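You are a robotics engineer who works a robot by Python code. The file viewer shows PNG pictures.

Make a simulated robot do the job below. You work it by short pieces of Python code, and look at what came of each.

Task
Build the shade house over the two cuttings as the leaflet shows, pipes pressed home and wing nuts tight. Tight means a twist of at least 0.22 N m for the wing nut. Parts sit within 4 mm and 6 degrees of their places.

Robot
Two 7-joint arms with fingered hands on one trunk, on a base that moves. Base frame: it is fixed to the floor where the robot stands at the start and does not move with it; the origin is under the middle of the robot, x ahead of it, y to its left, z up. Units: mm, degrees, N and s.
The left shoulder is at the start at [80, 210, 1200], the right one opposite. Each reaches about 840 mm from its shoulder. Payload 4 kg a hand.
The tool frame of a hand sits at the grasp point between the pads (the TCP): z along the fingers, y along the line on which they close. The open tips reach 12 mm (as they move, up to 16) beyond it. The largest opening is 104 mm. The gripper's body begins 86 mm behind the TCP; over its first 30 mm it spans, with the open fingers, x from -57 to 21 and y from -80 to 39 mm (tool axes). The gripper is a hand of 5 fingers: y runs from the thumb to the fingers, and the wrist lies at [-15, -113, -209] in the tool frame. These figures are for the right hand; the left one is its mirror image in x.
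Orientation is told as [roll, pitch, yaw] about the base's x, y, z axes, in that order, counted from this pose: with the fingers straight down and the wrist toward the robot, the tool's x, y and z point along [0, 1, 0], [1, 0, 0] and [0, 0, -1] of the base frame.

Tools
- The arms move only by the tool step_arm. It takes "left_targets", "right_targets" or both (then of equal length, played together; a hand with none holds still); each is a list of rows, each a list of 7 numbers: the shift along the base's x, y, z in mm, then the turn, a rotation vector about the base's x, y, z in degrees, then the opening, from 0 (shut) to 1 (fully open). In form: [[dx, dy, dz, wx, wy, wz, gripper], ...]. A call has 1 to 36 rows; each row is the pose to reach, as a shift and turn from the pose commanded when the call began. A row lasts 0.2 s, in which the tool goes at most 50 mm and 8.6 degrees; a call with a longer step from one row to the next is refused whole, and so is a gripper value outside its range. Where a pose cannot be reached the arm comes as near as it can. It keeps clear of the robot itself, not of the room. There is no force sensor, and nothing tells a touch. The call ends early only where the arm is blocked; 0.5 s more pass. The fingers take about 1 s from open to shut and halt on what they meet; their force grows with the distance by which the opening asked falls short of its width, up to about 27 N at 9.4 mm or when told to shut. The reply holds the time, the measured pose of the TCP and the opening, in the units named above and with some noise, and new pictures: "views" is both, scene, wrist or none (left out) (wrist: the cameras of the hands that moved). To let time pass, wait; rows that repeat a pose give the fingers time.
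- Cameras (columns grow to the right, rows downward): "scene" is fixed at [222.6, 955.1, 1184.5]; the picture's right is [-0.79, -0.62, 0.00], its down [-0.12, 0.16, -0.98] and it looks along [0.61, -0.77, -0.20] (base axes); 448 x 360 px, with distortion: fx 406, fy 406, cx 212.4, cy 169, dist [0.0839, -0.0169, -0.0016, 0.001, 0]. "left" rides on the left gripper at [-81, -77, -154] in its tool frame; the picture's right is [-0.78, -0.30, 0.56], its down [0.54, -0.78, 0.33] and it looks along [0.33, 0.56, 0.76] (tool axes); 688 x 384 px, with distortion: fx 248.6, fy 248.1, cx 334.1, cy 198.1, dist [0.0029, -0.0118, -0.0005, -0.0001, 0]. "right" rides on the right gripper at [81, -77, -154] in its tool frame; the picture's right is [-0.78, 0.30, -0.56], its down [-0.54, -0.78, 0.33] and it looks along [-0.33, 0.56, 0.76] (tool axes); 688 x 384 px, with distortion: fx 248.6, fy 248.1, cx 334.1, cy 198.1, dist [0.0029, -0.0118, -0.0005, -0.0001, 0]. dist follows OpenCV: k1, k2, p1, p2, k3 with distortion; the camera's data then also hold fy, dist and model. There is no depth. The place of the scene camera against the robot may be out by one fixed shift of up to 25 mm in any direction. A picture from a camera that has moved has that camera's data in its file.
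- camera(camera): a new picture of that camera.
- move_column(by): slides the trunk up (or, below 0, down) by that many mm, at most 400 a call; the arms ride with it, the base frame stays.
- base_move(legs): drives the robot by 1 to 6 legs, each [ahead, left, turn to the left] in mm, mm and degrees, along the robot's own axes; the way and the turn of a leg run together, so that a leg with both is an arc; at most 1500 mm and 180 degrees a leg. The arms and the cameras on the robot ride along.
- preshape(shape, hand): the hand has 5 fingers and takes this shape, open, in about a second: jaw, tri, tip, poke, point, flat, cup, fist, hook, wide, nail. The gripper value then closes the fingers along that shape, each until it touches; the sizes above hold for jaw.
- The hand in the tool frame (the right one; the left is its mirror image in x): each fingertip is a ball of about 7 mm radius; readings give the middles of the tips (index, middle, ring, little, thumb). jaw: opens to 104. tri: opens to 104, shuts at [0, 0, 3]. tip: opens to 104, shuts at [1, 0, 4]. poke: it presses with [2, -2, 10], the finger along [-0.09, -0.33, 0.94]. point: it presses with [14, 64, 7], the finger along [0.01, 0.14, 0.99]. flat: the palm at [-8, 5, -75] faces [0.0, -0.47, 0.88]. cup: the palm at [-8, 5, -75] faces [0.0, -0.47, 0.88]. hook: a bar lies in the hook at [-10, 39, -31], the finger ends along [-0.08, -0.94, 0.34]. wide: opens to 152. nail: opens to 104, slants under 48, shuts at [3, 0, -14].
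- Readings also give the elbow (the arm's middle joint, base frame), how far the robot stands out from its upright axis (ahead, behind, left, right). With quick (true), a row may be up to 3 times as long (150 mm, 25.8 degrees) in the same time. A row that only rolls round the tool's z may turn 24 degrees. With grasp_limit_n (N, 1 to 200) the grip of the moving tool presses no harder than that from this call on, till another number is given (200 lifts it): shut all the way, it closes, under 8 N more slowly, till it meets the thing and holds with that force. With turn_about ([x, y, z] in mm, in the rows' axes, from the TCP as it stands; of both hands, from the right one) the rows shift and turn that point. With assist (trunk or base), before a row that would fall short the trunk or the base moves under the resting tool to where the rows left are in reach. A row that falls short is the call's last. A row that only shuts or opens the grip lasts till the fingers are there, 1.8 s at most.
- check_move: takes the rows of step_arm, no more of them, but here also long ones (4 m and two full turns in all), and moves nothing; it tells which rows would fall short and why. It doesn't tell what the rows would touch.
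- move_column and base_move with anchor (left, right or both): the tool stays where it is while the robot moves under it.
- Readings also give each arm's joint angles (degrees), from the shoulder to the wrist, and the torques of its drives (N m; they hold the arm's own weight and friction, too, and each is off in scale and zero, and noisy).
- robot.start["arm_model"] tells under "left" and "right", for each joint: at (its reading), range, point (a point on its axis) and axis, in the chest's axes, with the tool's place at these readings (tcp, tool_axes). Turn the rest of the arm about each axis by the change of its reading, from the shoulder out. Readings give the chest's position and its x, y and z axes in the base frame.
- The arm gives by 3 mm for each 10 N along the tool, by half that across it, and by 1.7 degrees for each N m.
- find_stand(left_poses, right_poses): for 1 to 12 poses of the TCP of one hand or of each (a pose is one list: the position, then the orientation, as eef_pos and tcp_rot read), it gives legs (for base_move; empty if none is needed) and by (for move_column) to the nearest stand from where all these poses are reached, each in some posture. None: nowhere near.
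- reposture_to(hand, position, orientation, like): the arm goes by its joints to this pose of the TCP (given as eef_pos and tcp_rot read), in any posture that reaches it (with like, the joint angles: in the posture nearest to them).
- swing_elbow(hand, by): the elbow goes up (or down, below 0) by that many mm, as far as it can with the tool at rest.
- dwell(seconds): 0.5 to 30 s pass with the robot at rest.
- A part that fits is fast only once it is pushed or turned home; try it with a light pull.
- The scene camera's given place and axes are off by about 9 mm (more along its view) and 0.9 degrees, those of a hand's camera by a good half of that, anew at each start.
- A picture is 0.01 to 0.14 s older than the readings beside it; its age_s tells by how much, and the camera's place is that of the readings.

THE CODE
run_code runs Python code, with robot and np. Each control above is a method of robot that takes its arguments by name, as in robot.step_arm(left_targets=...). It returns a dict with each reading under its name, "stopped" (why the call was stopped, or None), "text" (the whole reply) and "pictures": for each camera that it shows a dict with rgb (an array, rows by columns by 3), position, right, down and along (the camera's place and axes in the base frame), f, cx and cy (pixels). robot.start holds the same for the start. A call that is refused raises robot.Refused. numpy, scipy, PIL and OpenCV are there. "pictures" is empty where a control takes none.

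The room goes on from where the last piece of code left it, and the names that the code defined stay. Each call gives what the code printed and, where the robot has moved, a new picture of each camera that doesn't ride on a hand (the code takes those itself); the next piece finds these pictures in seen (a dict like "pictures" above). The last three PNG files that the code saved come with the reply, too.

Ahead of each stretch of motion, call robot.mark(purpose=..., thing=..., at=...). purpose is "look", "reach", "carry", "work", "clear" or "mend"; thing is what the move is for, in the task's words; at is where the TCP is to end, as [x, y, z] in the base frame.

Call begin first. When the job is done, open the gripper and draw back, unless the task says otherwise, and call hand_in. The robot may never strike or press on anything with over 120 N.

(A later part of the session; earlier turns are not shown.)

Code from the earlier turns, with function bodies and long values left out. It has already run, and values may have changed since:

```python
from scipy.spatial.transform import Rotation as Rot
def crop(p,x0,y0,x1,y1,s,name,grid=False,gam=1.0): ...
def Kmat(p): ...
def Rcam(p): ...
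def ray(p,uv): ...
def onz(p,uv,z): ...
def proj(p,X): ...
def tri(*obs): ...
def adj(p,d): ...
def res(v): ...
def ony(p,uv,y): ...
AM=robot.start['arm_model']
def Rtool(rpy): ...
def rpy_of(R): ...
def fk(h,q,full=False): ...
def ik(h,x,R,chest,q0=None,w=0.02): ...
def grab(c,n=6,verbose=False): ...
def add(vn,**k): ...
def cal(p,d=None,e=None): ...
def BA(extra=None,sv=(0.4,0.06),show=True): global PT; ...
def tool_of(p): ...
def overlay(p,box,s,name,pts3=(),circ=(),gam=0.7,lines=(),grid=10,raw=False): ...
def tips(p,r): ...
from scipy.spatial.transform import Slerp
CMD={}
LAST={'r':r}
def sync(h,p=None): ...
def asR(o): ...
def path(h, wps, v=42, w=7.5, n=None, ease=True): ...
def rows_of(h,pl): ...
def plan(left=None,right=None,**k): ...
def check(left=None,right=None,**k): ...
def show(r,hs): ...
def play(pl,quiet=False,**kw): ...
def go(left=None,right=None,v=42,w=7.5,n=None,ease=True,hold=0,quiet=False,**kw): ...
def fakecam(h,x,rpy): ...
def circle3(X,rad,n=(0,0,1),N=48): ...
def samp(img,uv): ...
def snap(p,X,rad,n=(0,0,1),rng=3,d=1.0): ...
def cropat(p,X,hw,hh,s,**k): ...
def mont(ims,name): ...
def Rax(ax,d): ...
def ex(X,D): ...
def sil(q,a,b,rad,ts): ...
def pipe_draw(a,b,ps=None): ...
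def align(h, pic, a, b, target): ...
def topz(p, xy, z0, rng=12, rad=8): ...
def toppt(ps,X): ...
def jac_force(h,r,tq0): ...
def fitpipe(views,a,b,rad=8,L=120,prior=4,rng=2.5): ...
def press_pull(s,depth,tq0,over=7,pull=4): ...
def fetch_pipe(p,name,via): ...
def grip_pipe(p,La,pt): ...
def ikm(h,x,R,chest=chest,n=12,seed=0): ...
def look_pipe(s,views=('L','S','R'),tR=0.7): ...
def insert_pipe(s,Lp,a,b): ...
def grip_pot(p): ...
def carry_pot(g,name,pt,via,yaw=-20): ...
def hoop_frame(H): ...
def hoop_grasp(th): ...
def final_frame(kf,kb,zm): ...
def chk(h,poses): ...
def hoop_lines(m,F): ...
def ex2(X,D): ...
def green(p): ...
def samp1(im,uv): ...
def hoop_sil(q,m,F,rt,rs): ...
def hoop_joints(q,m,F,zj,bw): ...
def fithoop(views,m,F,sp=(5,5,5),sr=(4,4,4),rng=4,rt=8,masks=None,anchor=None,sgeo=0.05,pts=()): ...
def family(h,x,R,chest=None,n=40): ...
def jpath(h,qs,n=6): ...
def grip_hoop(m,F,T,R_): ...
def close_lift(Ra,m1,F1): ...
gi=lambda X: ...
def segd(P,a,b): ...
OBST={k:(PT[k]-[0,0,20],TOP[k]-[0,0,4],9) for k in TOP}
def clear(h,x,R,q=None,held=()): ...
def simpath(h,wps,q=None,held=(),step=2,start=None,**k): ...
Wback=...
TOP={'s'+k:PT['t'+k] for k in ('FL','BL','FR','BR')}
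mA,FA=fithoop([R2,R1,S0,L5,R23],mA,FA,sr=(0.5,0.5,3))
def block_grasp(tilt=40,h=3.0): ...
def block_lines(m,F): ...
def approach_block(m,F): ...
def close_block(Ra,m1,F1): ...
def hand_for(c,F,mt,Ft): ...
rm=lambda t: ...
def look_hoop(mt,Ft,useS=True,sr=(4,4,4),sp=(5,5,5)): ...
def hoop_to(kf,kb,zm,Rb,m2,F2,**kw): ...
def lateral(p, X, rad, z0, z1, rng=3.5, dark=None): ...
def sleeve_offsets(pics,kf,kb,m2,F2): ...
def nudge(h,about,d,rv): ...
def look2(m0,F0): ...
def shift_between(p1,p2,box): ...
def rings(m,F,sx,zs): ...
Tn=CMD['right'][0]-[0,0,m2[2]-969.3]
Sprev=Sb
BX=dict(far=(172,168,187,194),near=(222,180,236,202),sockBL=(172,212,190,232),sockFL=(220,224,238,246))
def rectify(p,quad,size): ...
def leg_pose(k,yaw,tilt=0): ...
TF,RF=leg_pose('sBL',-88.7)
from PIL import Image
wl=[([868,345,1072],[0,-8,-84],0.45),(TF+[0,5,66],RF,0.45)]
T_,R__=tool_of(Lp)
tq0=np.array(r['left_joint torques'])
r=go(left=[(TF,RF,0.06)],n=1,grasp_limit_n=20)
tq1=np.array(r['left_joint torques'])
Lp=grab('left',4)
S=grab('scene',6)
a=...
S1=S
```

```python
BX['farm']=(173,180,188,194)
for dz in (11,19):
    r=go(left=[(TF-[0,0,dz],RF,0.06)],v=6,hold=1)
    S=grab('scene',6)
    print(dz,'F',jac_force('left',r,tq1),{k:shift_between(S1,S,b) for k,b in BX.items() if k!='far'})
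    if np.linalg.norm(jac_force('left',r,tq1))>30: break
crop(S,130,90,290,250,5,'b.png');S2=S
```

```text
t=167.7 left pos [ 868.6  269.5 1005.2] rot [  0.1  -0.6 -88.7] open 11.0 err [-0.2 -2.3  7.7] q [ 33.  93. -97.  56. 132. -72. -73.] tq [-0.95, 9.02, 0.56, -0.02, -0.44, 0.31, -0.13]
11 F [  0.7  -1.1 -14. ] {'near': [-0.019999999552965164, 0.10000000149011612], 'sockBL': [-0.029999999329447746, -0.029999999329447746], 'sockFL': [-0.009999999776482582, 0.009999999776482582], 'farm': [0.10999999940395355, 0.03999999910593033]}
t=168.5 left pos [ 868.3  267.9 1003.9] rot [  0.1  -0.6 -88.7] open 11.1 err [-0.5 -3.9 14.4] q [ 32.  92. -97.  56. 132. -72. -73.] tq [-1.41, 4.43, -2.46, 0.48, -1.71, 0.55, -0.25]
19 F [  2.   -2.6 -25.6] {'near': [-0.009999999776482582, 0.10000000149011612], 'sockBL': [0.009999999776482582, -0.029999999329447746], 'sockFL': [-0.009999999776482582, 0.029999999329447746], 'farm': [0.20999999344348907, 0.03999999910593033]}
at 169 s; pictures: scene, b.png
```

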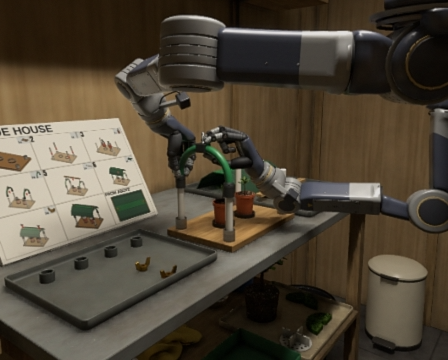

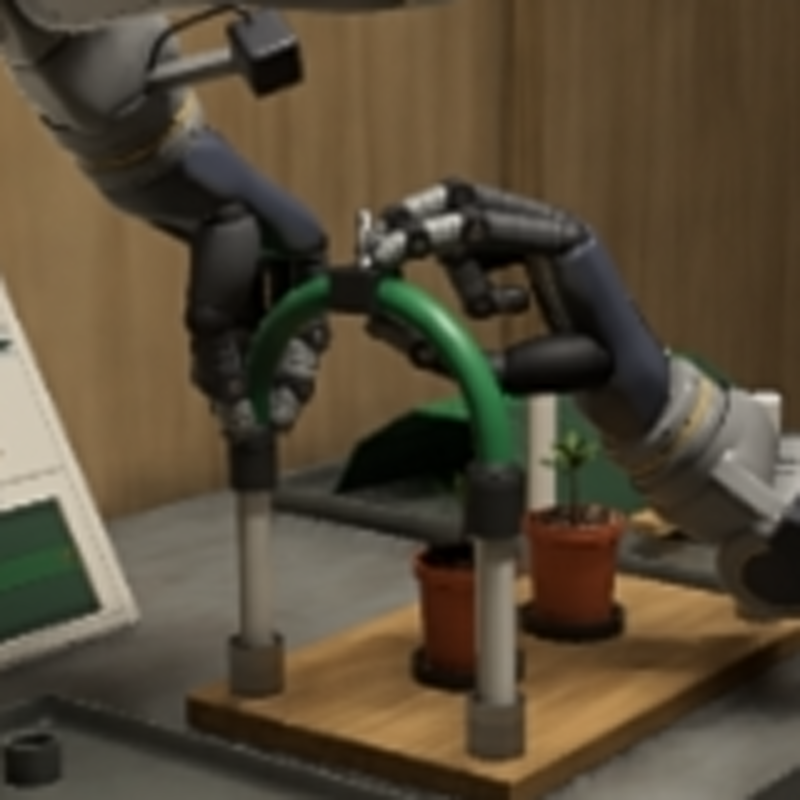

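```python
RN=CMD['right'][1]
tqr=np.array(LAST['r']['right_joint torques'])
r=go(left=[(TF-[0,0,24],RF,0.06)],right=[(Tn-[0,0,22],RN,0.08)],v=8,hold=2)
S=grab('scene',6)
print('F',jac_force('left',r,tq1),jac_force('right',r,tqr),{k:shift_between(S1,S,b) for k,b in BX.items() if k!='far'})
r=go(left=[(TF+[0,0,0],RF,0.06)],right=[(Tn+[0,0,3],RN,0.08)],v=10)
r=go(left=[(TF+[0,0,2],RF,0.06)],right=[(Tn+[0,0,4],RN,0.08)],n=1,hold=1)
S=grab('scene',6)
print('F',jac_force('left',r,tq1),jac_force('right',r,tqr),{k:shift_between(S1,S,b) for k,b in BX.items() if k!='far'})
crop(S,130,90,290,250,5,'b.png');S3=S
```

```text
t=169.9 left pos [ 867.4  269.2 1003.4] rot [  0.4  -0.7 -88.5] open 11.1 err [-1.4 -2.6 18.9] q [ 32.  92. -97.  56. 132. -71. -73.] tq [-2.86, 1.52, -4.85, 1.33, -1.83, 0.36, -0.21]
t=169.9 right pos [ 794.9  259.5 1057.7] rot [-155.9  -85.4 -153.7] open 18.7 err [-2.3 -3.8 14.3] q [ -63.   19.   47.   72.  136.  -55. -140.] tq [-2.89, -2.26, -2.18, -2.74, -2.64, 1.06, 0.08]
F [  1.4  -4.9 -32.8] [ -2.8   0.9 -21.8] {'near': [0.11999999731779099, 0.1599999964237213], 'sockBL': [0.05000000074505806, 0.029999999329447746], 'sockFL': [-0.0, 0.029999999329447746], 'farm': [0.3499999940395355, 0.029999999329447746]}
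t=171.9 left pos [ 869.7  271.7 1008.8] rot [ -0.2  -0.1 -88.8] open 9.2 err [ 0.9 -0.1  0.3] q [ 33.  93. -96.  56. 131. -73. -72.] tq [-0.06, 13.93, 4.33, -0.78, 0.59, 0.54, -0.01]
t=171.9 right pos [ 796.6  261.5 1069.6] rot [-142.4  -86.6 -167. ] open 18.5 err [-0.6 -1.8  1.2] q [ -63.   18.   46.   76.  134.  -51. -138.] tq [-0.64, 8.9, -1.5, 7.33, 0.67, -1.32, 0.05]
t=172.4 left pos [ 868.6  270.5 1011.3] rot [ -0.2  -0.1 -88.8] open 9.2 err [-0.2 -1.3  0.8] q [ 33.  93. -96.  56. 131. -73. -72.] tq [-0.23, 14.18, 4.59, -0.24, 0.66, 0.29, -0.01]
t=172.4 right pos [ 795.7  261.7 1071.2] rot [-143.   -86.7 -166.5] open 18.5 err [-1.5 -1.6  1.8] q [ -64.   18.   46.   77.  134.  -51. -137.] tq [-0.29, 8.34, -1.64, 7.36, 0.58, -1.11, 0.07]
F [-0.7  0.5 -0.4] [ 0.8 -2.4  0. ] {'near': [-0.3100000023841858, -2.4700000286102295], 'sockBL': [-0.03999999910593033, -0.0], 'sockFL': [0.0, 0.029999999329447746], 'farm': [-0.20000000298023224, -1.340000033378601]}
at 172 s; pictures: scene, b.png
```

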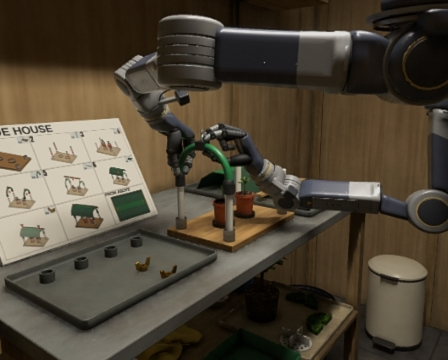

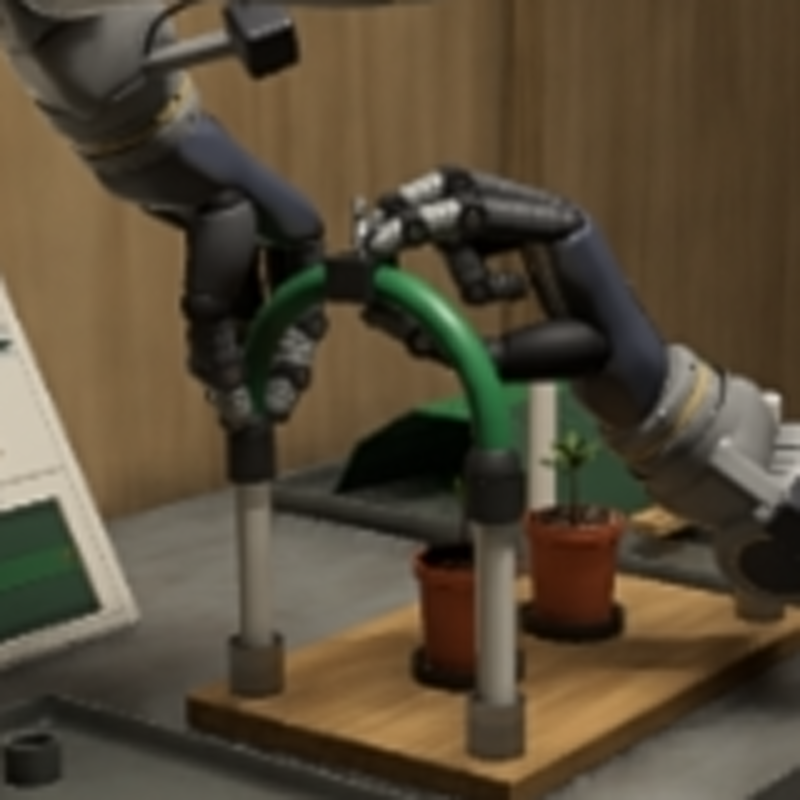

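```python
print([(np.round(w[0]),np.round(rpy_of(asR(w[1])))) for w in Wback]); print(mA,FA); print(OBST)
```

```text
[(array([ 790,  185, 1085]), array([ 71.,  13., -10.])), (array([ 830,    0, 1075]), array([ 31., -12., -14.])), (array([ 815, -190, 1000]), array([-18., -10.,  -4.])), (array([ 784., -287.,  928.]), array([-40.,   0.,  -1.]))]
[ 694.1 -131.7  867.5] [[-0.  0.  1.]
 [-1. -0. -0.]
 [ 0. -1.  0.]]
{'sFL': (array([731.3, 267.4, 873.2]), array([730.9, 267.3, 983.2]), 9), 'sBL': (array([871.2, 270.4, 873.1]), array([870.8, 270.4, 983.2]), 9), 'sFR': (array([736.7,  17.7, 873. ]), array([737.1,  16.7, 983.1]), 9), 'sBR': (array([876.7,  20.7, 873.2]), array([876.6,  20.2, 983.1]), 9), 'ring1': (array([802.6, 192.1, 872.9]), array([802.6, 192.1, 948.9]), 27), 'ring2': (array([804.8,  96.2, 873. ]), array([804.8,  96.2, 949. ]), 27)}
at 172 s; pictures: none, as the robot has not moved
```

```python
np.set_printoptions(precision=2,suppress=True,linewidth=200)
chest=np.array(LAST['r']['chest position']);print(chest, AM['right']['range'])
cR,FR_=final_frame('sFR','sBR',990.4)
for tilt in (40,30,20,10):
    gp_,gR_=block_grasp(tilt)
    T=mA+FA@gp_;R_=FA@gR_
    Tp=cR+FR_@gp_;Rp_=FR_@gR_
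    print('--- tilt',tilt,T,rpy_of(R_),Tp,rpy_of(Rp_))
    for nm,(x,R) in (('pick',(T,R_)),('place',(Tp,Rp_)),('seat',(Tp-[0,0,21],Rp_))):
        o=ikm('right',x,R,chest,n=24)
        o=[t for t in o if t[0]>4]
        o=sorted(o,key=lambda t:t[2][2])
        for m_,q,el in (o[:2]+o[-1:] if len(o)>3 else o):
            c=clear('right',x,R,q);print(nm,round(m_),q.round(),el.round(),round(c[0]),c[1:])
```

```text
[ 293.5  131.7 1222.8] [[-107.0, 107.0], [-66.0, 124.0], [-147.0, 147.0], [2.0, 147.0], [-164.0, 164.0], [-115.0, 115.0], [-172.0, 172.0]]
solution.py:74: UserWarning: Gimbal lock detected. Setting third angle to zero since it is not possible to uniquely determine all angles.
--- tilt 40 [ 795.14 -129.94  873.4 ] [-40.37  -0.45  -1.44] [ 802.65   13.2  1091.4 ] [ 51.49 -90.     0.  ]
pick 38 [-11.  12.  -3.  97. -42. -77.  -1.] [415. -72. 925.] -9 ('hand11', 'sFR')
pick 39 [-18.  12.   5.  97. -43. -76.  -2.] [413. -64. 926.] -9 ('hand11', 'sFR')
pick 17 [-57.  86. 127.  97. 147.   2.  77.] [ 520.  181. 1214.] -9 ('hand11', 'sFR')
place 37 [ 11.   9.   3.  88. 127. -67. -99.] [398. -84. 923.] 51 ('arm', 'table')
place 47 [  9.   9.   6.  88. -54.  68.  81.] [399. -82. 923.] 51 ('arm', 'table')
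place 38 [  69.   55. -109.   88.   34.   58.   24.] [ 441. -319. 1055.] 52 ('hand0', 'table')
seat 36 [  12.    8.    3.   84.  128.  -70. -103.] [395. -83. 923.] 31 ('hand0', 'table')
seat 47 [ 21.   8.  -8.  84. -50.  68.  76.] [393. -91. 923.] 31 ('hand0', 'table')
seat 36 [  69.   53. -111.   84.   32.   61.   24.] [ 442. -313. 1047.] 31 ('hand0', 'table')
--- tilt 30 [ 795.11 -130.89  874.08] [-30.37  -0.45  -1.44] [ 803.62   12.55 1091.4 ] [ 61.49 -90.     0.  ]
pick 38 [ -9.  13.   1. 100. -31. -77.  -4.] [417. -73. 926.] -15 ('hand11', 'sFR')
pick 39 [-16.  13.   9. 100. -32. -76.  -5.] [416. -64. 926.] -15 ('hand11', 'sFR')
pick 6 [-51.  92. 129. 100. 158.  13.  63.] [ 549.  161. 1245.] -15 ('hand11', 'sFR')
place 39 [ 17.  16.  -1.  80. -53.  76.  87.] [431. -98. 929.] 45 ('arm', 'table')
place 37 [ 11.  16.   6.  80. -55.  78.  88.] [434. -90. 929.] 45 ('arm', 'table')
place 41 [  64.   57. -106.   80.   28.   65.   38.] [ 465. -318. 1066.] 52 ('hand0', 'table')
seat 36 [ 16.  15.  -0.  76. -53.  79.  84.] [429. -96. 928.] 31 ('hand0', 'table')
seat 35 [ 11.  15.   7.  76. -55.  80.  85.] [431. -88. 928.] 31 ('hand0', 'table')
seat 40 [  63.   55. -107.   76.   26.   68.   37.] [ 466. -311. 1056.] 31 ('hand0', 'table')
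--- tilt 20 [ 795.08 -131.95  874.58] [-20.37  -0.45  -1.44] [ 804.69   12.08 1091.4 ] [ 71.49 -90.     0.  ]
pick 37 [ -5.  13.   4. 103. -19. -78.  -7.] [420. -74. 926.] -6 ('hand11', 'sFR')
pick 38 [-13.  13.  13. 103. -20. -77.  -8.] [420. -64. 927.] -6 ('hand11', 'sFR')
pick 26 [-56.  73. 109. 103. 138.  40. 108.] [ 515.  171. 1141.] -6 ('hand11', 'sFR')
place 29 [ 15.  23.   2.  70. -54.  86.  92.] [ 467. -104.  939.] 44 ('arm', 'table')
place 31 [ 21.  23.  -7.  70. -50.  84.  90.] [ 463. -118.  939.] 44 ('arm', 'table')
place 41 [  58.   59. -102.   71.   22.   74.   49.] [ 491. -309. 1070.] 52 ('hand0', 'table')
seat 26 [ 14.  23.   3.  67. -54.  89.  89.] [ 466. -102.  938.] 31 ('hand0', 'table')
seat 28 [ 21.  23.  -7.  67. -50.  87.  87.] [ 462. -117.  939.] 31 ('hand0', 'table')
seat 38 [  57.   56. -102.   67.   21.   77.   49.] [ 492. -301. 1059.] 31 ('hand0', 'table')
--- tilt 10 [ 795.05 -133.07  874.89] [-10.37  -0.45  -1.44] [ 805.83   11.81 1091.4 ] [ 81.49 -90.     0.  ]
pick 36 [  1.  14.   5. 103.  -7. -79.  -9.] [425. -79. 927.] 7 ('hand10', 'table')
pick 36 [ -1.  14.   7. 103.  -7. -79.  -9.] [425. -77. 927.] 7 ('hand10', 'table')
pick 21 [-48.  79. 112. 103. 143.  49.  98.] [ 556.  151. 1172.] 7 ('hand10', 'table')
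place 20 [ 16.  30.  -0.  60. -53.  95.  95.] [ 501. -117.  954.] 48 ('arm', 'table')
place 24 [ 26.  31. -18.  60. -44.  91.  91.] [ 494. -146.  957.] 50 ('arm', 'table')
place 22 [  44.   75. -124.   60. -132.  -93. -134.] [ 569. -296. 1156.] 52 ('hand0', 'table')
seat 17 [ 15.  30.   2.  56. -54.  98.  92.] [ 501. -113.  954.] 31 ('hand0', 'table')
seat 21 [ 25.  31. -17.  56. -44.  94.  89.] [ 494. -144.  956.] 31 ('hand0', 'table')
seat 19 [  42.   73. -127.   56. -130.  -96. -136.] [ 576. -287. 1148.] 31 ('hand0', 'table')
at 172 s; pictures: none, as the robot has not moved
```

```python
gp,gR=block_grasp(8)
T=mA+FA@gp;R_=FA@gR
cL,FL_=final_frame('sFL','sBL',969.4)
def add_hoop_obst(nm,c,F):
    t=np.radians(np.linspace(-90,90,9));arc=np.stack([70*np.sin(t),0*t,30+70*np.cos(t)],1);P=np.vstack([[-70,0,0],arc,[70,0,0]]);P=c+P@F.T
    for i in range(len(P)-1): OBST[f'{nm}{i}']=(P[i],P[i+1],12 if i in(0,len(P)-2) else 9)
    OBST[nm+'stud']=(c+F@[0,0,100],c+F@[0,0,133],4)
add_hoop_obst('hB',cL,FL_)
RN=CMD['right'][1]
sl_=Slerp([0,1],Rot.from_matrix([RN,R_]));rm=lambda t:sl_(t).as_matrix()
x0=Tn-[0,0,3]
hover=T-R_[:,2]*45+[0,0,20]
WR=[(x0-RN[:,2]*38+[0,0,3],RN,0.4),([765,180,1125],rm(.04),0.4),([790,50,1145],rm(.25),0.4),([805,-90,1105],rm(.58),0.4),([800,-138,1010],rm(.9),0.4),(hover,R_,0.4)]
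q=simpath('right',WR,start=[x0,RN,0.4])
print('to grasp');q=simpath('right',[(T,R_,0.36)],q=q,start=[hover,R_,0.4])
TL,RL=hand_for(*final_frame('sFR','sBR',1005),-gR.T@gp,gR.T)
held=[(gR.T@(np.array(p)-gp),r_) for p,r_ in (([-70,0,8],12),([70,0,8],12),([-70,0,30],12),([70,0,30],12),([-50,0,80],9),([50,0,80],9))]
sl2=Slerp([0,1],Rot.from_matrix([R_,RL]));rm2=lambda t:sl2(t).as_matrix()
WA=[(T+[0,0,60],R_),([800,-140,1015],rm2(.3)),([805,-110,1100],rm2(.7)),([806,-45,1122],rm2(.97)),(TL,RL)]
print('carry');q=simpath('right',WA,q=q,held=held,start=[T+[0,0,25],R_,0.08])
print(LAST['r'].keys()); print({k:v for k,v in LAST['r'].items() if 'stand' in k or 'out' in k or 'base' in k})
```

```text
0 [ 779.  244. 1063.] [ -66.   13.   48.   79.  138.  -51. -139.] 0 elbow [381. -22. 928.] clear 13 hand0 table
2 [ 765.  192. 1116.] [ -65.    5.   47.   98.  133.  -39. -124.] 0 elbow [363. -62. 923.] clear 31 hand0 sFR
4 [ 775.  121. 1139.] [-59.   1.  51. 113. 104. -32. -86.] 0 elbow [355. -77. 923.] clear 83 hand2 sFR
6 [ 791.   43. 1145.] [-47.   9.  57. 120.  71. -50. -52.] 0 elbow [385. -41. 925.] clear 114 hand8 sFR
8 [ 799.  -22. 1135.] [-32.  21.  57. 123.  53. -72. -40.] 0 elbow [445. -14. 939.] clear 132 hand9 sFR
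10 [ 804.  -76. 1114.] [-21.  30.  52. 122.  38. -88. -36.] 0 elbow [497. -15. 958.] clear 148 hand9 sFR
12 [ 805. -107. 1089.] [-16.  35.  46. 121.  22. -96. -34.] 0 elbow [522. -21. 970.] clear 152 arm sFR
14 [ 803. -131. 1051.] [-15.  36.  40. 118.   8. -99. -32.] 0 elbow [525. -25. 970.] clear 149 arm sFR
16 [ 799. -137.  999.] [-18.  32.  36. 113.  -6. -96. -28.] 0 elbow [508. -24. 961.] clear 134 hand10 table
18 [ 795. -127.  939.] [-23.  26.  34. 108. -13. -91. -20.] 0 elbow [474. -25. 946.] clear 71 hand10 table
to grasp
0 [ 795. -130.  907.] [-23.  21.  35. 106. -11. -85. -18.] 0 elbow [451. -33. 937.] clear 39 hand10 table
1 [ 795. -133.  875.] [-24.  17.  36. 103.  -9. -78. -17.] 0 elbow [432. -40. 931.] clear 7 hand10 table
carry
0 [ 795. -133.  927.] [-22.  24.  35. 107. -12. -88. -20.] 0 elbow [466. -29. 942.] clear 39 held table
2 [ 796. -135.  972.] [-16.  27.  39. 112.   4. -93. -30.] 0 elbow [487. -33. 949.] clear 63 held table
4 [ 799. -139. 1000.] [-10.  30.  45. 111.  23. -97. -39.] 0 elbow [504. -42. 956.] clear 68 held table
6 [ 801. -139. 1028.] [  -5.   33.   50.  106.   39. -103.  -46.] 0 elbow [524. -51. 966.] clear 76 held table
8 [ 803. -133. 1058.] [  -2.   38.   54.   99.   52. -108.  -49.] 0 elbow [544. -58. 978.] clear 90 held table
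10 [ 804. -121. 1085.] [  -1.   41.   58.   91.   63. -112.  -53.] 0 elbow [560. -61. 990.] clear 106 held table
12 [ 805. -107. 1103.] [  -1.   44.   61.   81.   72. -115.  -57.] 0 elbow [ 571.  -59. 1000.] clear 74 arm table
14 [ 806.  -84. 1116.] [  -1.   44.   59.   72.   84. -115.  -61.] 0 elbow [ 571.  -58. 1000.] clear 74 arm table
16 [ 806.  -46. 1122.] [  -3.   43.   54.   61.   95. -115.  -68.] 0 elbow [567. -52. 997.] clear 55 held sFR
18 [ 806.   12. 1106.] [ -12.   41.   54.   60.   97. -112.  -75.] 0 elbow [551. -26. 988.] clear 9 held sFR
dict_keys(['stopped', 'text', 'time', 'left_eef_pos', 'left_tcp_rot', 'left_opening', 'left_shape', 'left_fingertips', 'left_joint angles', 'left_joint torques', 'left_elbow', 'right_eef_pos', 'right_tcp_rot', 'right_opening', 'right_shape', 'right_fingertips', 'right_joint angles', 'right_joint torques', 'right_elbow', "left joints allow a turn about the tool's z of", "right joints allow a turn about the tool's z of", 'trunk travel left (down, up)', 'robot x, y, heading', 'stands out', 'chest position', 'chest axes', 'pictures'])
{"left joints allow a turn about the tool's z of": [50.0, -30.0], "right joints allow a turn about the tool's z of": [60.0, -320.0], 'stands out': [642.0, 270.0, 455.0, 295.0]}
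at 172 s; pictures: none, as the robot has not moved
```

```python
print(LAST['r']['robot x, y, heading'], LAST['r']['trunk travel left (down, up)'], robot.start['stands out'] if 'stands out' in robot.start else None)
for x,rpy in (((865,335,1110),(0,-15,-80)),((865,335,1100),(0,0,-80)),((870,330,1085),(0,-20,-80)),((860,335,1100),(15,-10,-80))):
    q_=fakecam('left',x,rpy)
    print(x,rpy,'cam',q_['position'].round(),[proj(q_,np.array(X)).round().tolist() for X in (TOP['sFR'],TOP['sBR'],[800.8,268.8,1105],[806.8,18.5,1105])])
sv=LAST['r'];LAST['r']=dict(sv);LAST['r']['chest position']=list(chest+[15,-130,0])
D=np.array([15,-130,0.])
WR2=[([795,-20,1140],rm(.25),0.4),([802,-105,1095],rm(.58),0.4),([800,-138,1010],rm(.9),0.4),(hover,R_,0.4)]
LAST['r']=sv
q=simpath('right',[(x0-RN[:,2]*38+[0,0,3],RN,0.4),([765,195,1135],rm(.06),0.4)],start=[x0,RN,0.4],step=1)
LAST['r']=dict(sv);LAST['r']['chest position']=list(chest+D)
for t in np.linspace(0,1,6): print('ride',clear('right',np.array([765,195,1135])+D*t,rm(.06)))
q=simpath('right',WR2,q=q,start=[np.array([765,195,1135])+D,rm(.06),0.4])
print('to grasp');q=simpath('right',[(T,R_,0.36)],q=q,start=[hover,R_,0.4])
print('carry');q=simpath('right',WA,q=q,held=held,start=[T+[0,0,25],R_,0.08])
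LAST['r']=sv
```

```text
[287.8, 135.7, -0.1] [-594.0, 246.0] [557.0, 270.0, 558.0, 300.0]
(865, 335, 1110) (0, -15, -80) cam [ 765.  433. 1239.] [[440.0, 83.0], [369.0, 130.0], [399.0, 152.0], [366.0, 50.0]]
(865, 335, 1100) (0, 0, -80) cam [ 772.  397. 1254.] [[412.0, 32.0], [337.0, 87.0], [386.0, 134.0], [331.0, -8.0]]
(870, 330, 1085) (0, -20, -80) cam [ 769.  439. 1203.] [[446.0, 84.0], [373.0, 133.0], [393.0, 134.0], [370.0, 50.0]]
(860, 335, 1100) (15, -10, -80) cam [ 727.  411. 1212.] [[439.0, 21.0], [369.0, 94.0], [374.0, 132.0], [344.0, 7.0]]
0 [ 779.  244. 1063.] [ -66.   13.   48.   79.  138.  -51. -139.] 0 elbow [381. -22. 928.] clear 13 hand0 table
1 [ 769.  219. 1072.] [ -68.    7.   48.   87.  141.  -46. -137.] 0 elbow [367. -50. 924.] clear 28 hand0 sFR
2 [ 765.  201. 1111.] [ -67.    5.   47.   98.  134.  -36. -126.] 0 elbow [362. -63. 923.] clear 37 hand0 sFR
3 [ 765.  195. 1135.] [ -65.    6.   46.  103.  126.  -31. -116.] 0 elbow [365. -60. 923.] clear 49 hand0 sFR
ride (np.float64(48.809666321780426), 'hand0', 'sFR')
ride (np.float64(46.607449896590154), 'hand0', 'sFR')
ride (np.float64(50.35172146351479), 'hand0', 'sFR')
ride (np.float64(58.2842283412474), 'hand1', 'sFR')
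ride (np.float64(64.00996670949976), 'hand2', 'sFR')
ride (np.float64(73.43779955929088), 'hand2', 'sFR')
0 [ 784.   44. 1138.] [ -63.    4.   46.  108.  115.  -27. -104.] 0 elbow [ 376. -198.  922.] clear 90 hand8 sFR
2 [ 795.  -16. 1140.] [-59.   3.  50. 120.  67. -30. -52.] 0 elbow [ 376. -198.  923.] clear 124 hand8 sFR
4 [ 799.  -59. 1131.] [-55.  10.  55. 127.  40. -49. -29.] 0 elbow [ 397. -166.  926.] clear 145 hand9 sFR
6 [ 802.  -93. 1108.] [-51.  19.  54. 130.  23. -68. -23.] 0 elbow [ 429. -131.  936.] clear 154 hand9 sFR
8 [ 802. -115. 1082.] [-49.  28.  49. 129.   4. -82. -20.] 0 elbow [ 459. -104.  951.] clear 156 hand9 sFR
10 [ 801. -132. 1049.] [-48.  32.  45. 124. -12. -90. -19.] 0 elbow [476. -90. 963.] clear 153 hand9 sFR
12 [ 800. -138. 1001.] [-49.  33.  42. 116. -25. -93. -13.] 0 elbow [475. -87. 963.] clear 137 hand10 table
14 [ 795. -127.  939.] [-53.  28.  42. 108. -31. -90.  -4.] 0 elbow [453. -99. 951.] clear 71 hand10 table
to grasp
0 [ 795. -130.  907.] [-54.  23.  44. 106. -28. -85.  -1.] 0 elbow [ 435. -118.  941.] clear 39 hand10 table
1 [ 795. -133.  875.] [-55.  18.  45. 104. -25. -79.   3.] 0 elbow [ 420. -136.  934.] clear 7 hand10 table
carry
0 [ 795. -133.  927.] [-53.  26.  43. 108. -29. -88.  -3.] 0 elbow [ 447. -108.  946.] clear 39 held table
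2 [ 796. -135.  972.] [-49.  26.  46. 117. -14. -88. -13.] 0 elbow [ 452. -111.  947.] clear 63 held table
4 [ 799. -139. 1000.] [-44.  24.  52. 121.   8. -87. -23.] 0 elbow [ 454. -123.  943.] clear 68 held table
6 [ 801. -139. 1028.] [-38.  23.  58. 120.  30. -88. -32.] 0 elbow [ 462. -129.  944.] clear 76 held table
8 [ 803. -133. 1058.] [-34.  26.  62. 116.  48. -90. -40.] 0 elbow [ 478. -128.  949.] clear 90 held table
10 [ 804. -121. 1085.] [-31.  29.  64. 108.  63. -93. -47.] 0 elbow [ 494. -124.  956.] clear 106 held table
12 [ 805. -107. 1103.] [-30.  32.  66.  99.  75. -97. -55.] 0 elbow [ 507. -119.  963.] clear 104 arm table
14 [ 806.  -84. 1116.] [ -30.   35.   67.   88.   84. -101.  -63.] 0 elbow [ 521. -110.  974.] clear 84 arm table
16 [ 806.  -46. 1122.] [ -32.   39.   66.   75.   91. -105.  -73.] 0 elbow [533. -97. 986.] clear 55 held sFR
18 [ 806.   12. 1106.] [ -38.   39.   66.   69.   92. -102.  -83.] 0 elbow [520. -81. 987.] clear 9 held sFR
at 172 s; pictures: none, as the robot has not moved
```

```python
qs=cal(S3)
print('bin foot',onz(qs,(375,340),0),onz(qs,(400,352),0),onz(qs,(420,340),0))
robot.mark(purpose='work',thing='hoop on the left pipes',at=[float(v) for v in Tn-[0,0,9]])
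r=go(left=[(TF-[0,0,6],RF,0.06)],right=[(Tn-[0,0,9],RN,0.08)],n=3,hold=1,ease=False)
robot.mark(purpose='clear',thing='hoop on the left pipes',at=[765,195,1135])
r=go(left=[(TF,RF,0.4)],right=[(Tn-[0,0,3],RN,0.4)],n=3,hold=1,ease=False)
S=grab('scene',4)
print({k:shift_between(S1,S,b) for k,b in BX.items() if k!='far'})
crop(S,130,90,290,250,5,'b.png')
print(r['right_fingertips'],r['left_fingertips'])
```

```text
bin foot [ 731.25 -933.49    0.  ] [ 617.18 -914.19    0.  ] [  568.63 -1071.44     0.  ]
t=173.6 left pos [ 868.8  269.5 1004.6] rot [ -0.1  -0.1 -88.8] open 9.2 err [ 0.02 -2.33  2.1 ] q [ 33.  94. -98.  56. 134. -72. -73.] tq [-0.61, 12.39, 3.12, -0.98, 0.22, 0.42, -0.08]
t=173.6 right pos [ 795.1  262.7 1061.8] rot [-149.5  -86.1 -160.2] open 16.4 err [-2.14 -0.59  5.37] q [ -64.   18.   47.   75.  135.  -52. -139.] tq [-0.99, 4.79, -1.43, 2.88, -0.6, -0.17, 0.03]
t=175.3 left pos [ 867.9  271.  1009.8] rot [ -0.2   0.  -88.8] open 40.6 err [-0.88 -0.83  1.3 ] q [ 33.  94. -98.  56. 134. -72. -73.] tq [0.18, 14.4, 4.54, -0.73, 0.77, 0.28, 0.03]
t=175.3 right pos [ 795.5  262.5 1063.1] rot [-142.9  -86.6 -166.5] open 41.4 err [-1.74 -0.79  0.67] q [ -64.   18.   47.   76.  134.  -51. -138.] tq [0.15, 7.86, -1.19, 6.4, 0.56, -0.81, 0.07]
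{'near': [0.15000000596046448, 0.1899999976158142], 'sockBL': [-0.019999999552965164, 0.019999999552965164], 'sockFL': [-0.019999999552965164, 0.029999999329447746], 'farm': [-0.14000000059604645, 0.03999999910593033]}
[[8.9, 28.1, 3.7], [-10.1, 27.7, 3.9], [-25.3, -8.0, -55.8], [-36.7, -7.5, -62.3], [0.1, -28.1, 3.1]] [[-5.8, 27.3, 4.4], [10.8, 27.3, 4.0], [26.9, 28.2, 0.4], [42.9, 31.3, -11.9], [1.1, -29.3, 3.4]]
at 175 s; pictures: scene, b.png
```

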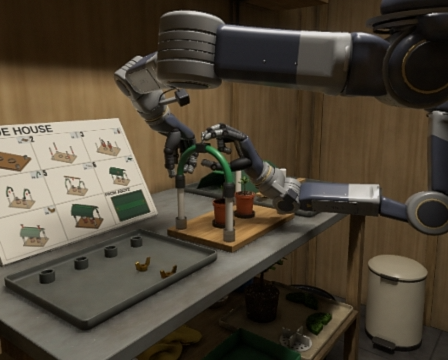

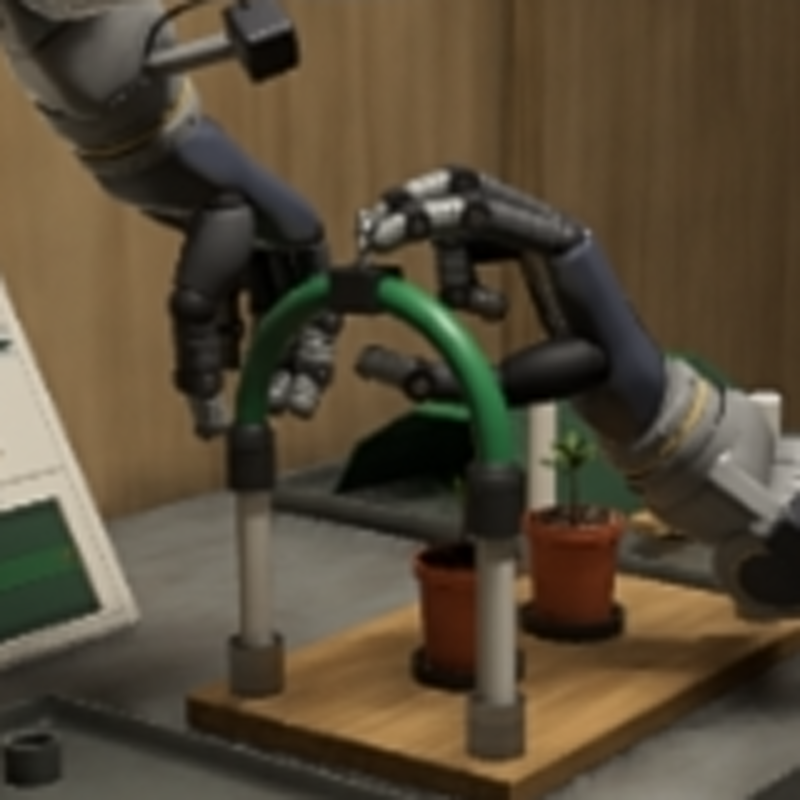

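```python
wl=[(TF+[0,2,72],RF,0.4),([865,335,1110],[0,-15,-80],0.35)]
wr=[(x0-RN[:,2]*38+[0,0,3],RN,0.4),([765,195,1135],rm(.06),0.4)]
check(left=wl,right=wr)
r=go(left=wl,right=wr,v=30)
S=grab('scene',4)
print({k:shift_between(S1,S,b) for k,b in BX.items() if k!='far'})
if not r['stopped']:
    robot.mark(purpose='reach',thing='second hoop',at=[float(v) for v in hover])
    r=robot.base_move(legs=[[14,-130,0]],anchor='left');LAST['r']=r
    print(r['text'][:1500])
```

```text
6 rows: every row is in reach
left fingertips at the last pose, as now bent (base frame): [[864.0, 305.0, 1114.0], [880.0, 308.0, 1114.0], [896.0, 312.0, 1118.0], [912.0, 314.0, 1131.0], [861.0, 361.0, 1101.0]]
right fingertips at the last pose, as now bent (base frame): [[761.0, 204.0, 1164.0], [774.0, 192.0, 1164.0], [744.0, 136.0, 1131.0], [749.0, 123.0, 1131.0], [765.0, 195.0, 1108.0]]
t=177.5 left pos [ 865.7  333.7 1109.9] rot [  0.1 -15.  -80.3] open 36.5 err [ 0.7 -1.3 -0.1] q [ 47.  95. -84.  57. 140. -79. -71.] tq [-0.27, 14.14, 4.81, -0.26, 0.97, 0.36, 0.02]
t=177.5 right pos [ 764.   194.8 1136.4] rot [ -4.  -87.5  51.5] open 41.4 err [-1.  -0.2  1.4] q [ -66.    5.   46.  104.  125.  -31. -115.] tq [-0.12, 5.16, -0.52, 6.15, 0.55, -0.47, 0.04]
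{'near': [0.10999999940395355, 0.1599999964237213], 'sockBL': [0.07999999821186066, -0.07000000029802322], 'sockFL': [0.029999999329447746, -0.07999999821186066], 'farm': [-0.1599999964237213, 0.019999999552965164]}
time: 180.9
left_eef_pos: [865.4, 335.1, 1109.8]
left_tcp_rot: [0.1, -15.0, -80.3]
left_opening: 36.5
left_shape: jaw
left_fingertips: [[-5.5, 24.9, 3.4], [10.9, 25.6, 3.8], [27.6, 25.5, -0.3], [42.3, 28.3, -12.2], [0.0, -25.3, 3.1]]
left_joint angles: [51.7, 94.6, -82.4, 40.3, 139.6, -96.2, -84.5]
left_joint torques: [-0.66, 15.67, 3.61, -0.22, 0.99, 0.19, 0.1]
left_elbow: [554.8, 461.7, 1240.4]
right_eef_pos: [776.6, 66.5, 1135.7]
right_tcp_rot: [-4.5, -87.5, 52.0]
right_opening: 41.4
right_shape: tri
right_fingertips: [[8.9, 28.1, 3.7], [-10.1, 27.7, 3.9], [-25.3, -8.0, -55.8], [-36.7, -7.5, -62.3], [0.1, -28.1, 3.1]]
right_joint angles: [-65.3, 5.1, 45.7, 104.8, 124.2, -30.6, -115.0]
right_joint torques: [0.47, 4.64, -0.19, 5.93, 0.46, -0.62, 0.14]
right_elbow: [374.8, -192.1, 917.8]
trunk travel left (down, up): [-594.0, 246.0]
robot x, y, heading: [306.7, 5.7, -0.1]
stands out: [622.0, 270.0, 550.0, 294.0]
chest position: [307.1, 3.2, 1219.5]
chest axes: [[1.0, 0.0001, -0.0021], [-0.0001, 1.0, -0.0014], [0.0021, 0.0014, 1.0]]
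at 181 s; pictures: scene
```

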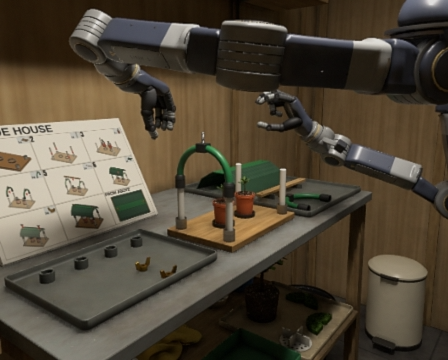

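```python
L0=grab('left',10);S0=grab('scene',8);R0=grab('right',8)
sync('left',L0);sync('right',R0);print(CMD['left'][0],rpy_of(CMD['left'][1]),CMD['right'][0],rpy_of(CMD['right'][1]),CMD['left'][2],CMD['right'][2])
k=hoop_lines(cL,FL_);k['lines']+=block_lines(cL,FL_);k['circ']+=[(t,8) for t in TOP.values()]
overlay(L0,(320,30,500,260),4.5,'a.png',gam=0.7,**k)
overlay(S0,(160,115,340,245),6,'b.png',gam=0.7,**k)
for kk in ('sFR','sBR'):
    for p in (L0,S0): print(kk,p['cam'],lateral(p,TOP[kk],8,TOP[kk][2]-30,TOP[kk][2]-4,rng=3))
```

```text
[ 864.49  335.92 1109.89] [  0.04 -14.98 -80.24] [ 776.63   67.86 1133.3 ] [ -5.44 -87.36  52.91] 0.35 0.4
sFR left (np.float64(-0.799999999999998), array([ 1.  , -0.06]))
sFR scene (np.float64(-0.5999999999999979), array([0.88, 0.47]))
sBR left (np.float64(-0.9999999999999982), array([0.96, 0.27]))
sBR scene (np.float64(2.6645352591003757e-15), array([0.82, 0.57]))
at 181 s; pictures: a.png, b.png
```

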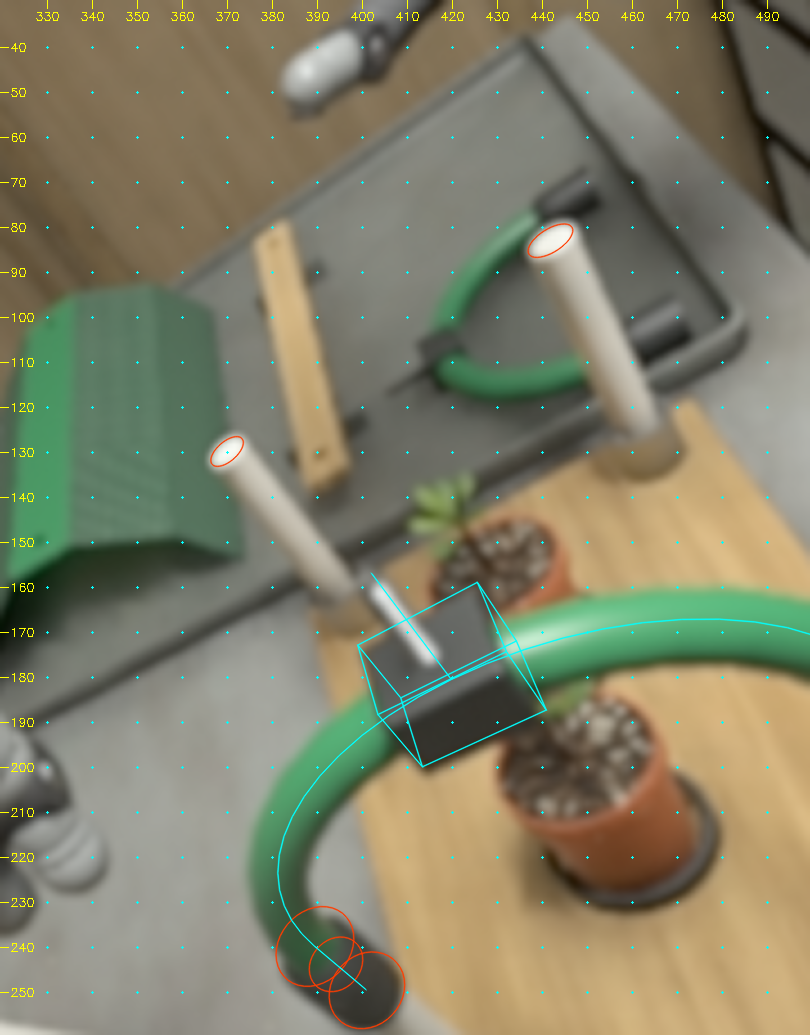

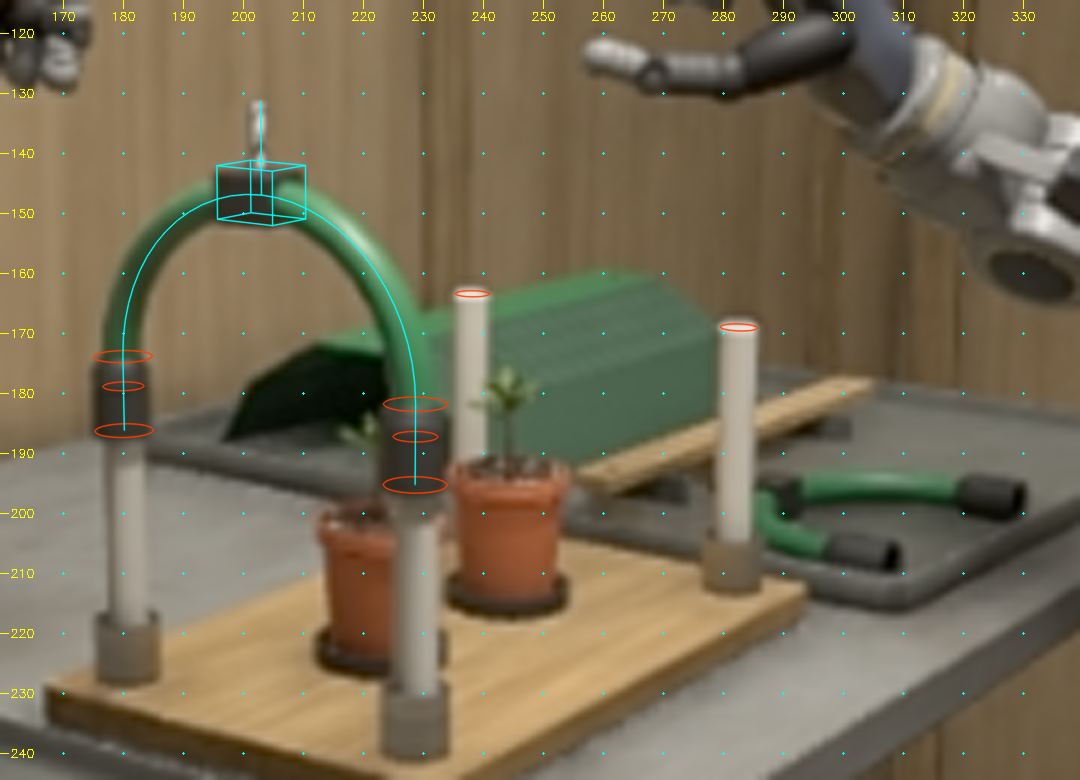

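```python
check(right=WR2)
r=go(right=WR2)
Rh=grab('right',8)
k=hoop_lines(mA,FA);k['lines']+=block_lines(mA,FA)
overlay(Rh,(0,0,688,384),2,'a.png',gam=0.7,grid=50,**k)
```

```text
15 rows: every row is in reach
right fingertips at the last pose, as now bent (base frame): [[823.0, -122.0, 937.0], [823.0, -140.0, 939.0], [787.0, -146.0, 1001.0], [785.0, -157.0, 1008.0], [767.0, -129.0, 938.0]]
t=185.0 right pos [ 795.3 -129.7  941.8] rot [-8.4 -0.7 -1.4] open 41.4 err [ 0.44 -2.95  2.35] q [-49.  28.  38. 109. -30. -91.  -4.] tq [0.59, 7.88, -1.72, 4.15, -0.19, 0.85, 0.05]
at 185 s; pictures: scene, a.png
```

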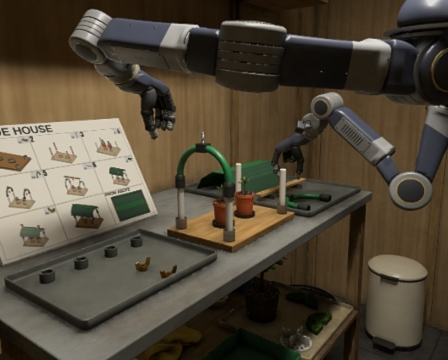

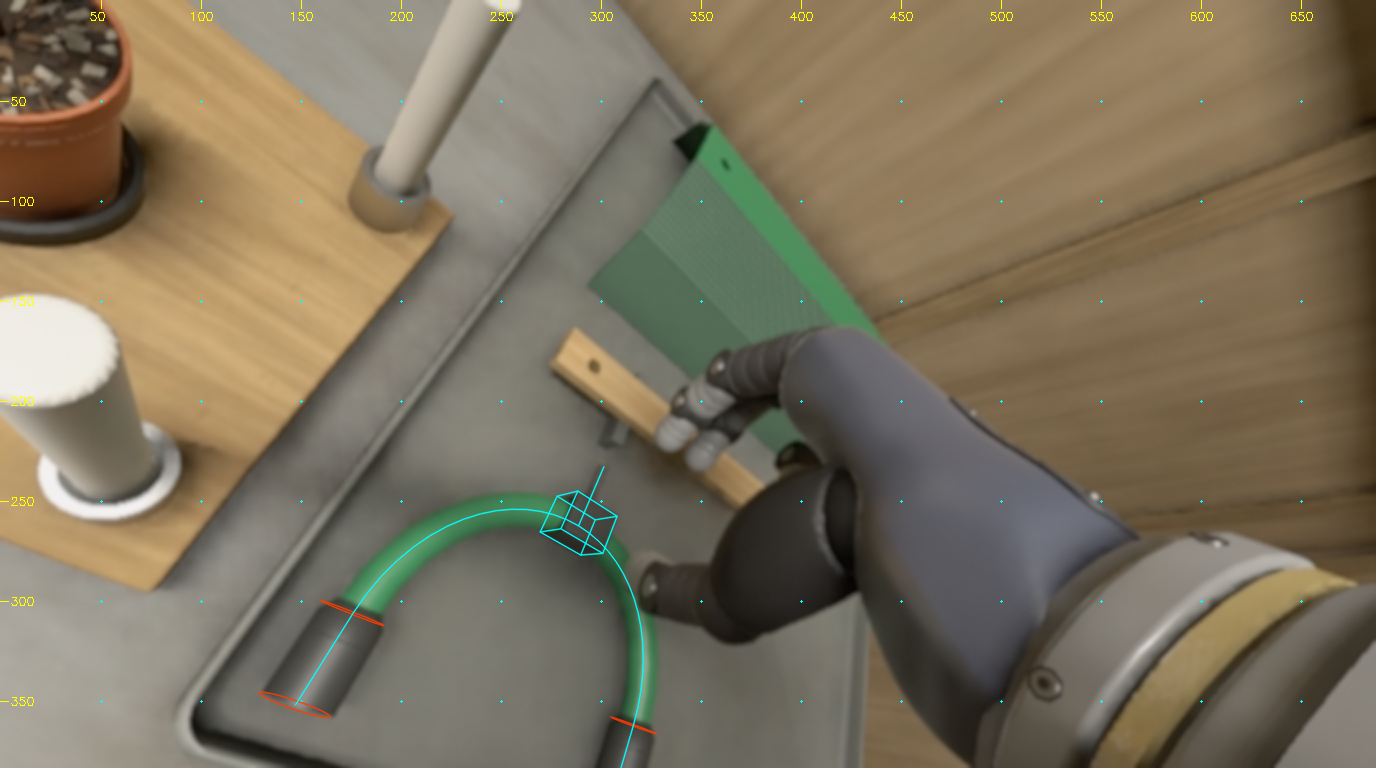

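```python
x,R=tool_of(Rh);print('off',x-CMD['right'][0],Rot.from_matrix(R@CMD['right'][1].T).as_rotvec(degrees=True))
mA2,FA2=fithoop([Rh],mA,FA,sp=(1.5,1.5,0.7),sr=(0.2,0.2,0.6))
sync('right',Rh)
T,R_,Ra,m1,F1,r=approach_block(mA2,FA2)
```

```text
off [ 0.4  -2.05  1.62] [-0.02 -0.22 -0.04]
 joints [(0, 0, 0.0), (0, 1, -0.0), (0, 2, -0.0)]
shift [ 0.11 -1.1  -0.78] rot [0.13, 0.07, -0.1] geo [0.19, -0.02, -0.0, 0.0] sd [0.17, 0.25, 0.56, 0.23, 0.2, 0.15] n [50, 53] rms 0.26
 mouths [696.1  -62.87 866.43] [ 692.33 -202.82  867.02] up [1.0, -0.027, 0.006]
t=186.3 right pos [ 794.8 -133.7  888. ] rot [-8.1 -0.4 -1.5] open 38.1 err [-0.32 -1.11  0.13] q [-51.  20.  40. 106. -25. -83.   2.] tq [0.08, 6.4, -1.2, 5.58, -0.24, 0.82, 0.1]
off [0.06 1.12 0.07] reading off [-0.32 -1.11  0.13] [[7.9, 26.4, 3.8], [-8.8, 25.8, 3.9], [-24.9, -7.3, -54.8], [-36.5, -7.7, -62.2], [-0.3, -27.3, 3.0]]
 joints [(0, 0, 0.4), (0, 1, -0.2), (0, 2, 0.0)]
shift [ 0.21  0.52 -0.27] rot [0.02, 0.0, 0.07] geo [0.12, 0.01, -0.01, -0.0] sd [0.17, 0.19, 0.39, 0.1, 0.1, 0.11] n [44, 39] rms 0.32
 mouths [696.22 -62.35 866.19] [ 692.63 -202.3   866.72] up [1.0, -0.026, 0.006]
block in tool [-0.49  0.18 21.11] wanted [0, 0, 20.7]
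at 186 s; pictures: scene, a.png
```

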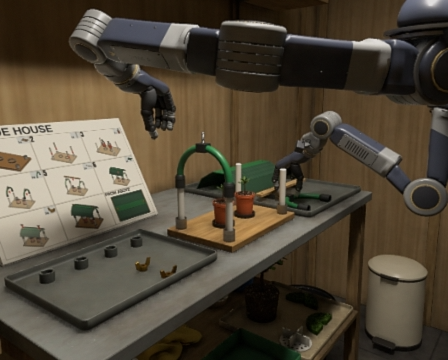

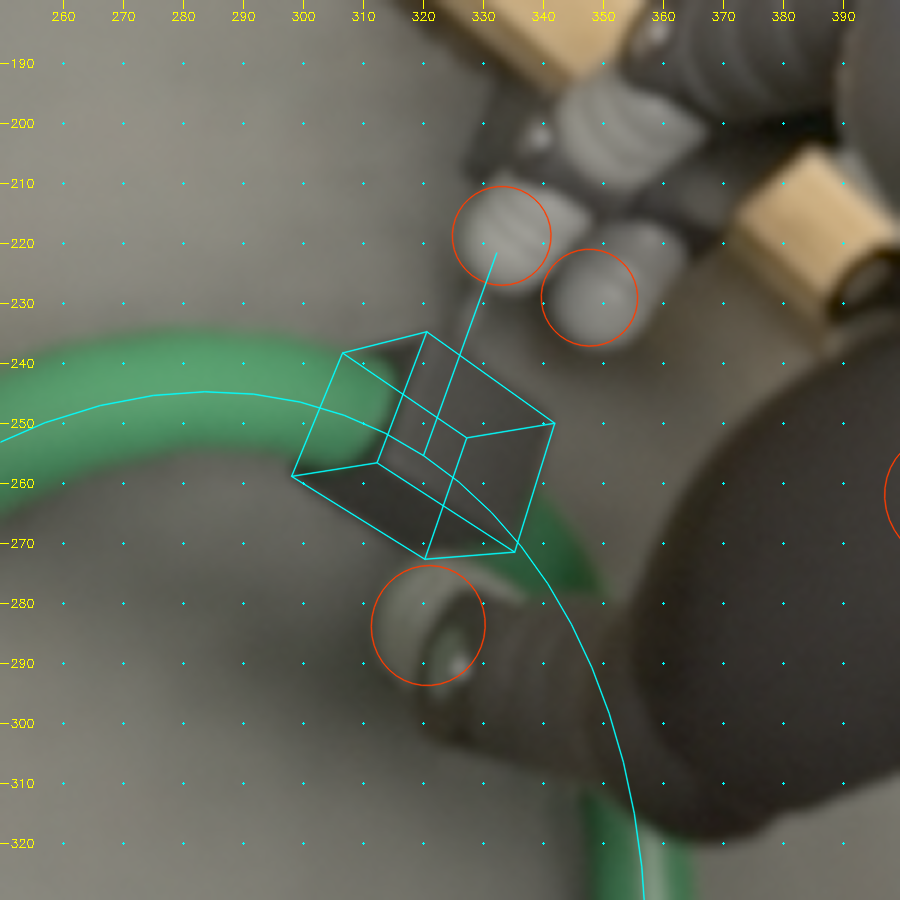

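```python
mt,Ft=close_block(Ra,m1,F1)
print(mt,Ft, Rot.from_matrix(Ft@gR).as_rotvec(degrees=True))
```

```text
t=187.1 right pos [ 794.1 -135.7  875.5] rot [-8.2 -0.4 -1.5] open 38.1 err [-1.03 -0.9   1.88] q [-51.  18.  40. 105. -24. -81.   3.] tq [0.12, 5.96, -0.69, 5.61, -0.17, 0.78, 0.11]
[[7.9, 26.4, 3.8], [-8.8, 25.8, 3.9], [-24.9, -7.3, -54.8], [-36.5, -7.7, -62.2], [-0.3, -27.3, 3.0]]
t=188.7 right pos [ 794.1 -135.8  875.5] rot [-8.1 -0.4 -1.5] open 22.3 err [-1.03 -1.    1.88] q [-51.  18.  40. 105. -24. -81.   3.] tq [0.13, 6.74, -0.9, 5.68, -0.21, 0.77, 0.07]
[[8.4, 16.9, 3.0], [-9.4, 15.9, 3.2], [-24.6, -7.1, -62.6], [-35.4, -8.5, -68.5], [0.9, -15.4, 3.0]]
t=189.8 right pos [ 794.6 -136.2  900. ] rot [-8.1 -0.4 -1.5] open 21.8 err [-0.53 -1.4   1.38] q [-51.  21.  42. 107. -26. -85.  -1.] tq [0.8, 7.21, -1.43, 5.31, -0.23, 0.75, 0.09]
[[8.4, 16.9, 3.0], [-9.4, 15.9, 3.2], [-25.1, -4.9, -65.4], [-36.3, -6.1, -70.6], [0.9, -15.4, 3.0]]
 joints [(0, 0, 0.0), (0, 1, 0.1), (0, 2, -0.1), (1, 0, 0.8), (1, 1, 0.6), (1, 2, -0.2), (2, 1, 0.4), (2, 2, -0.6)]
shift [ 0.85  2.14 -0.45] rot [-0.23, -0.19, -2.51] geo [0.03, -0.09, -0.01, 0.0] sd [0.14, 0.19, 0.53, 0.2, 0.42, 0.12] n [41, 40, 45, 39, 44, 30] rms 0.41
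 mouths [701.05 -60.57 890.24] [ 691.54 -200.24  891.28] up [0.998, -0.068, 0.011]
block in tool [-1.58  0.93  6.89]
[  2.84 -99.97   6.78] [[-0.99  0.13 -0.04]
 [-0.04  0.    1.  ]
 [ 0.13  0.99  0.  ]] [ 0.07 -0.37  2.51]
at 190 s; pictures: scene, a.png
```

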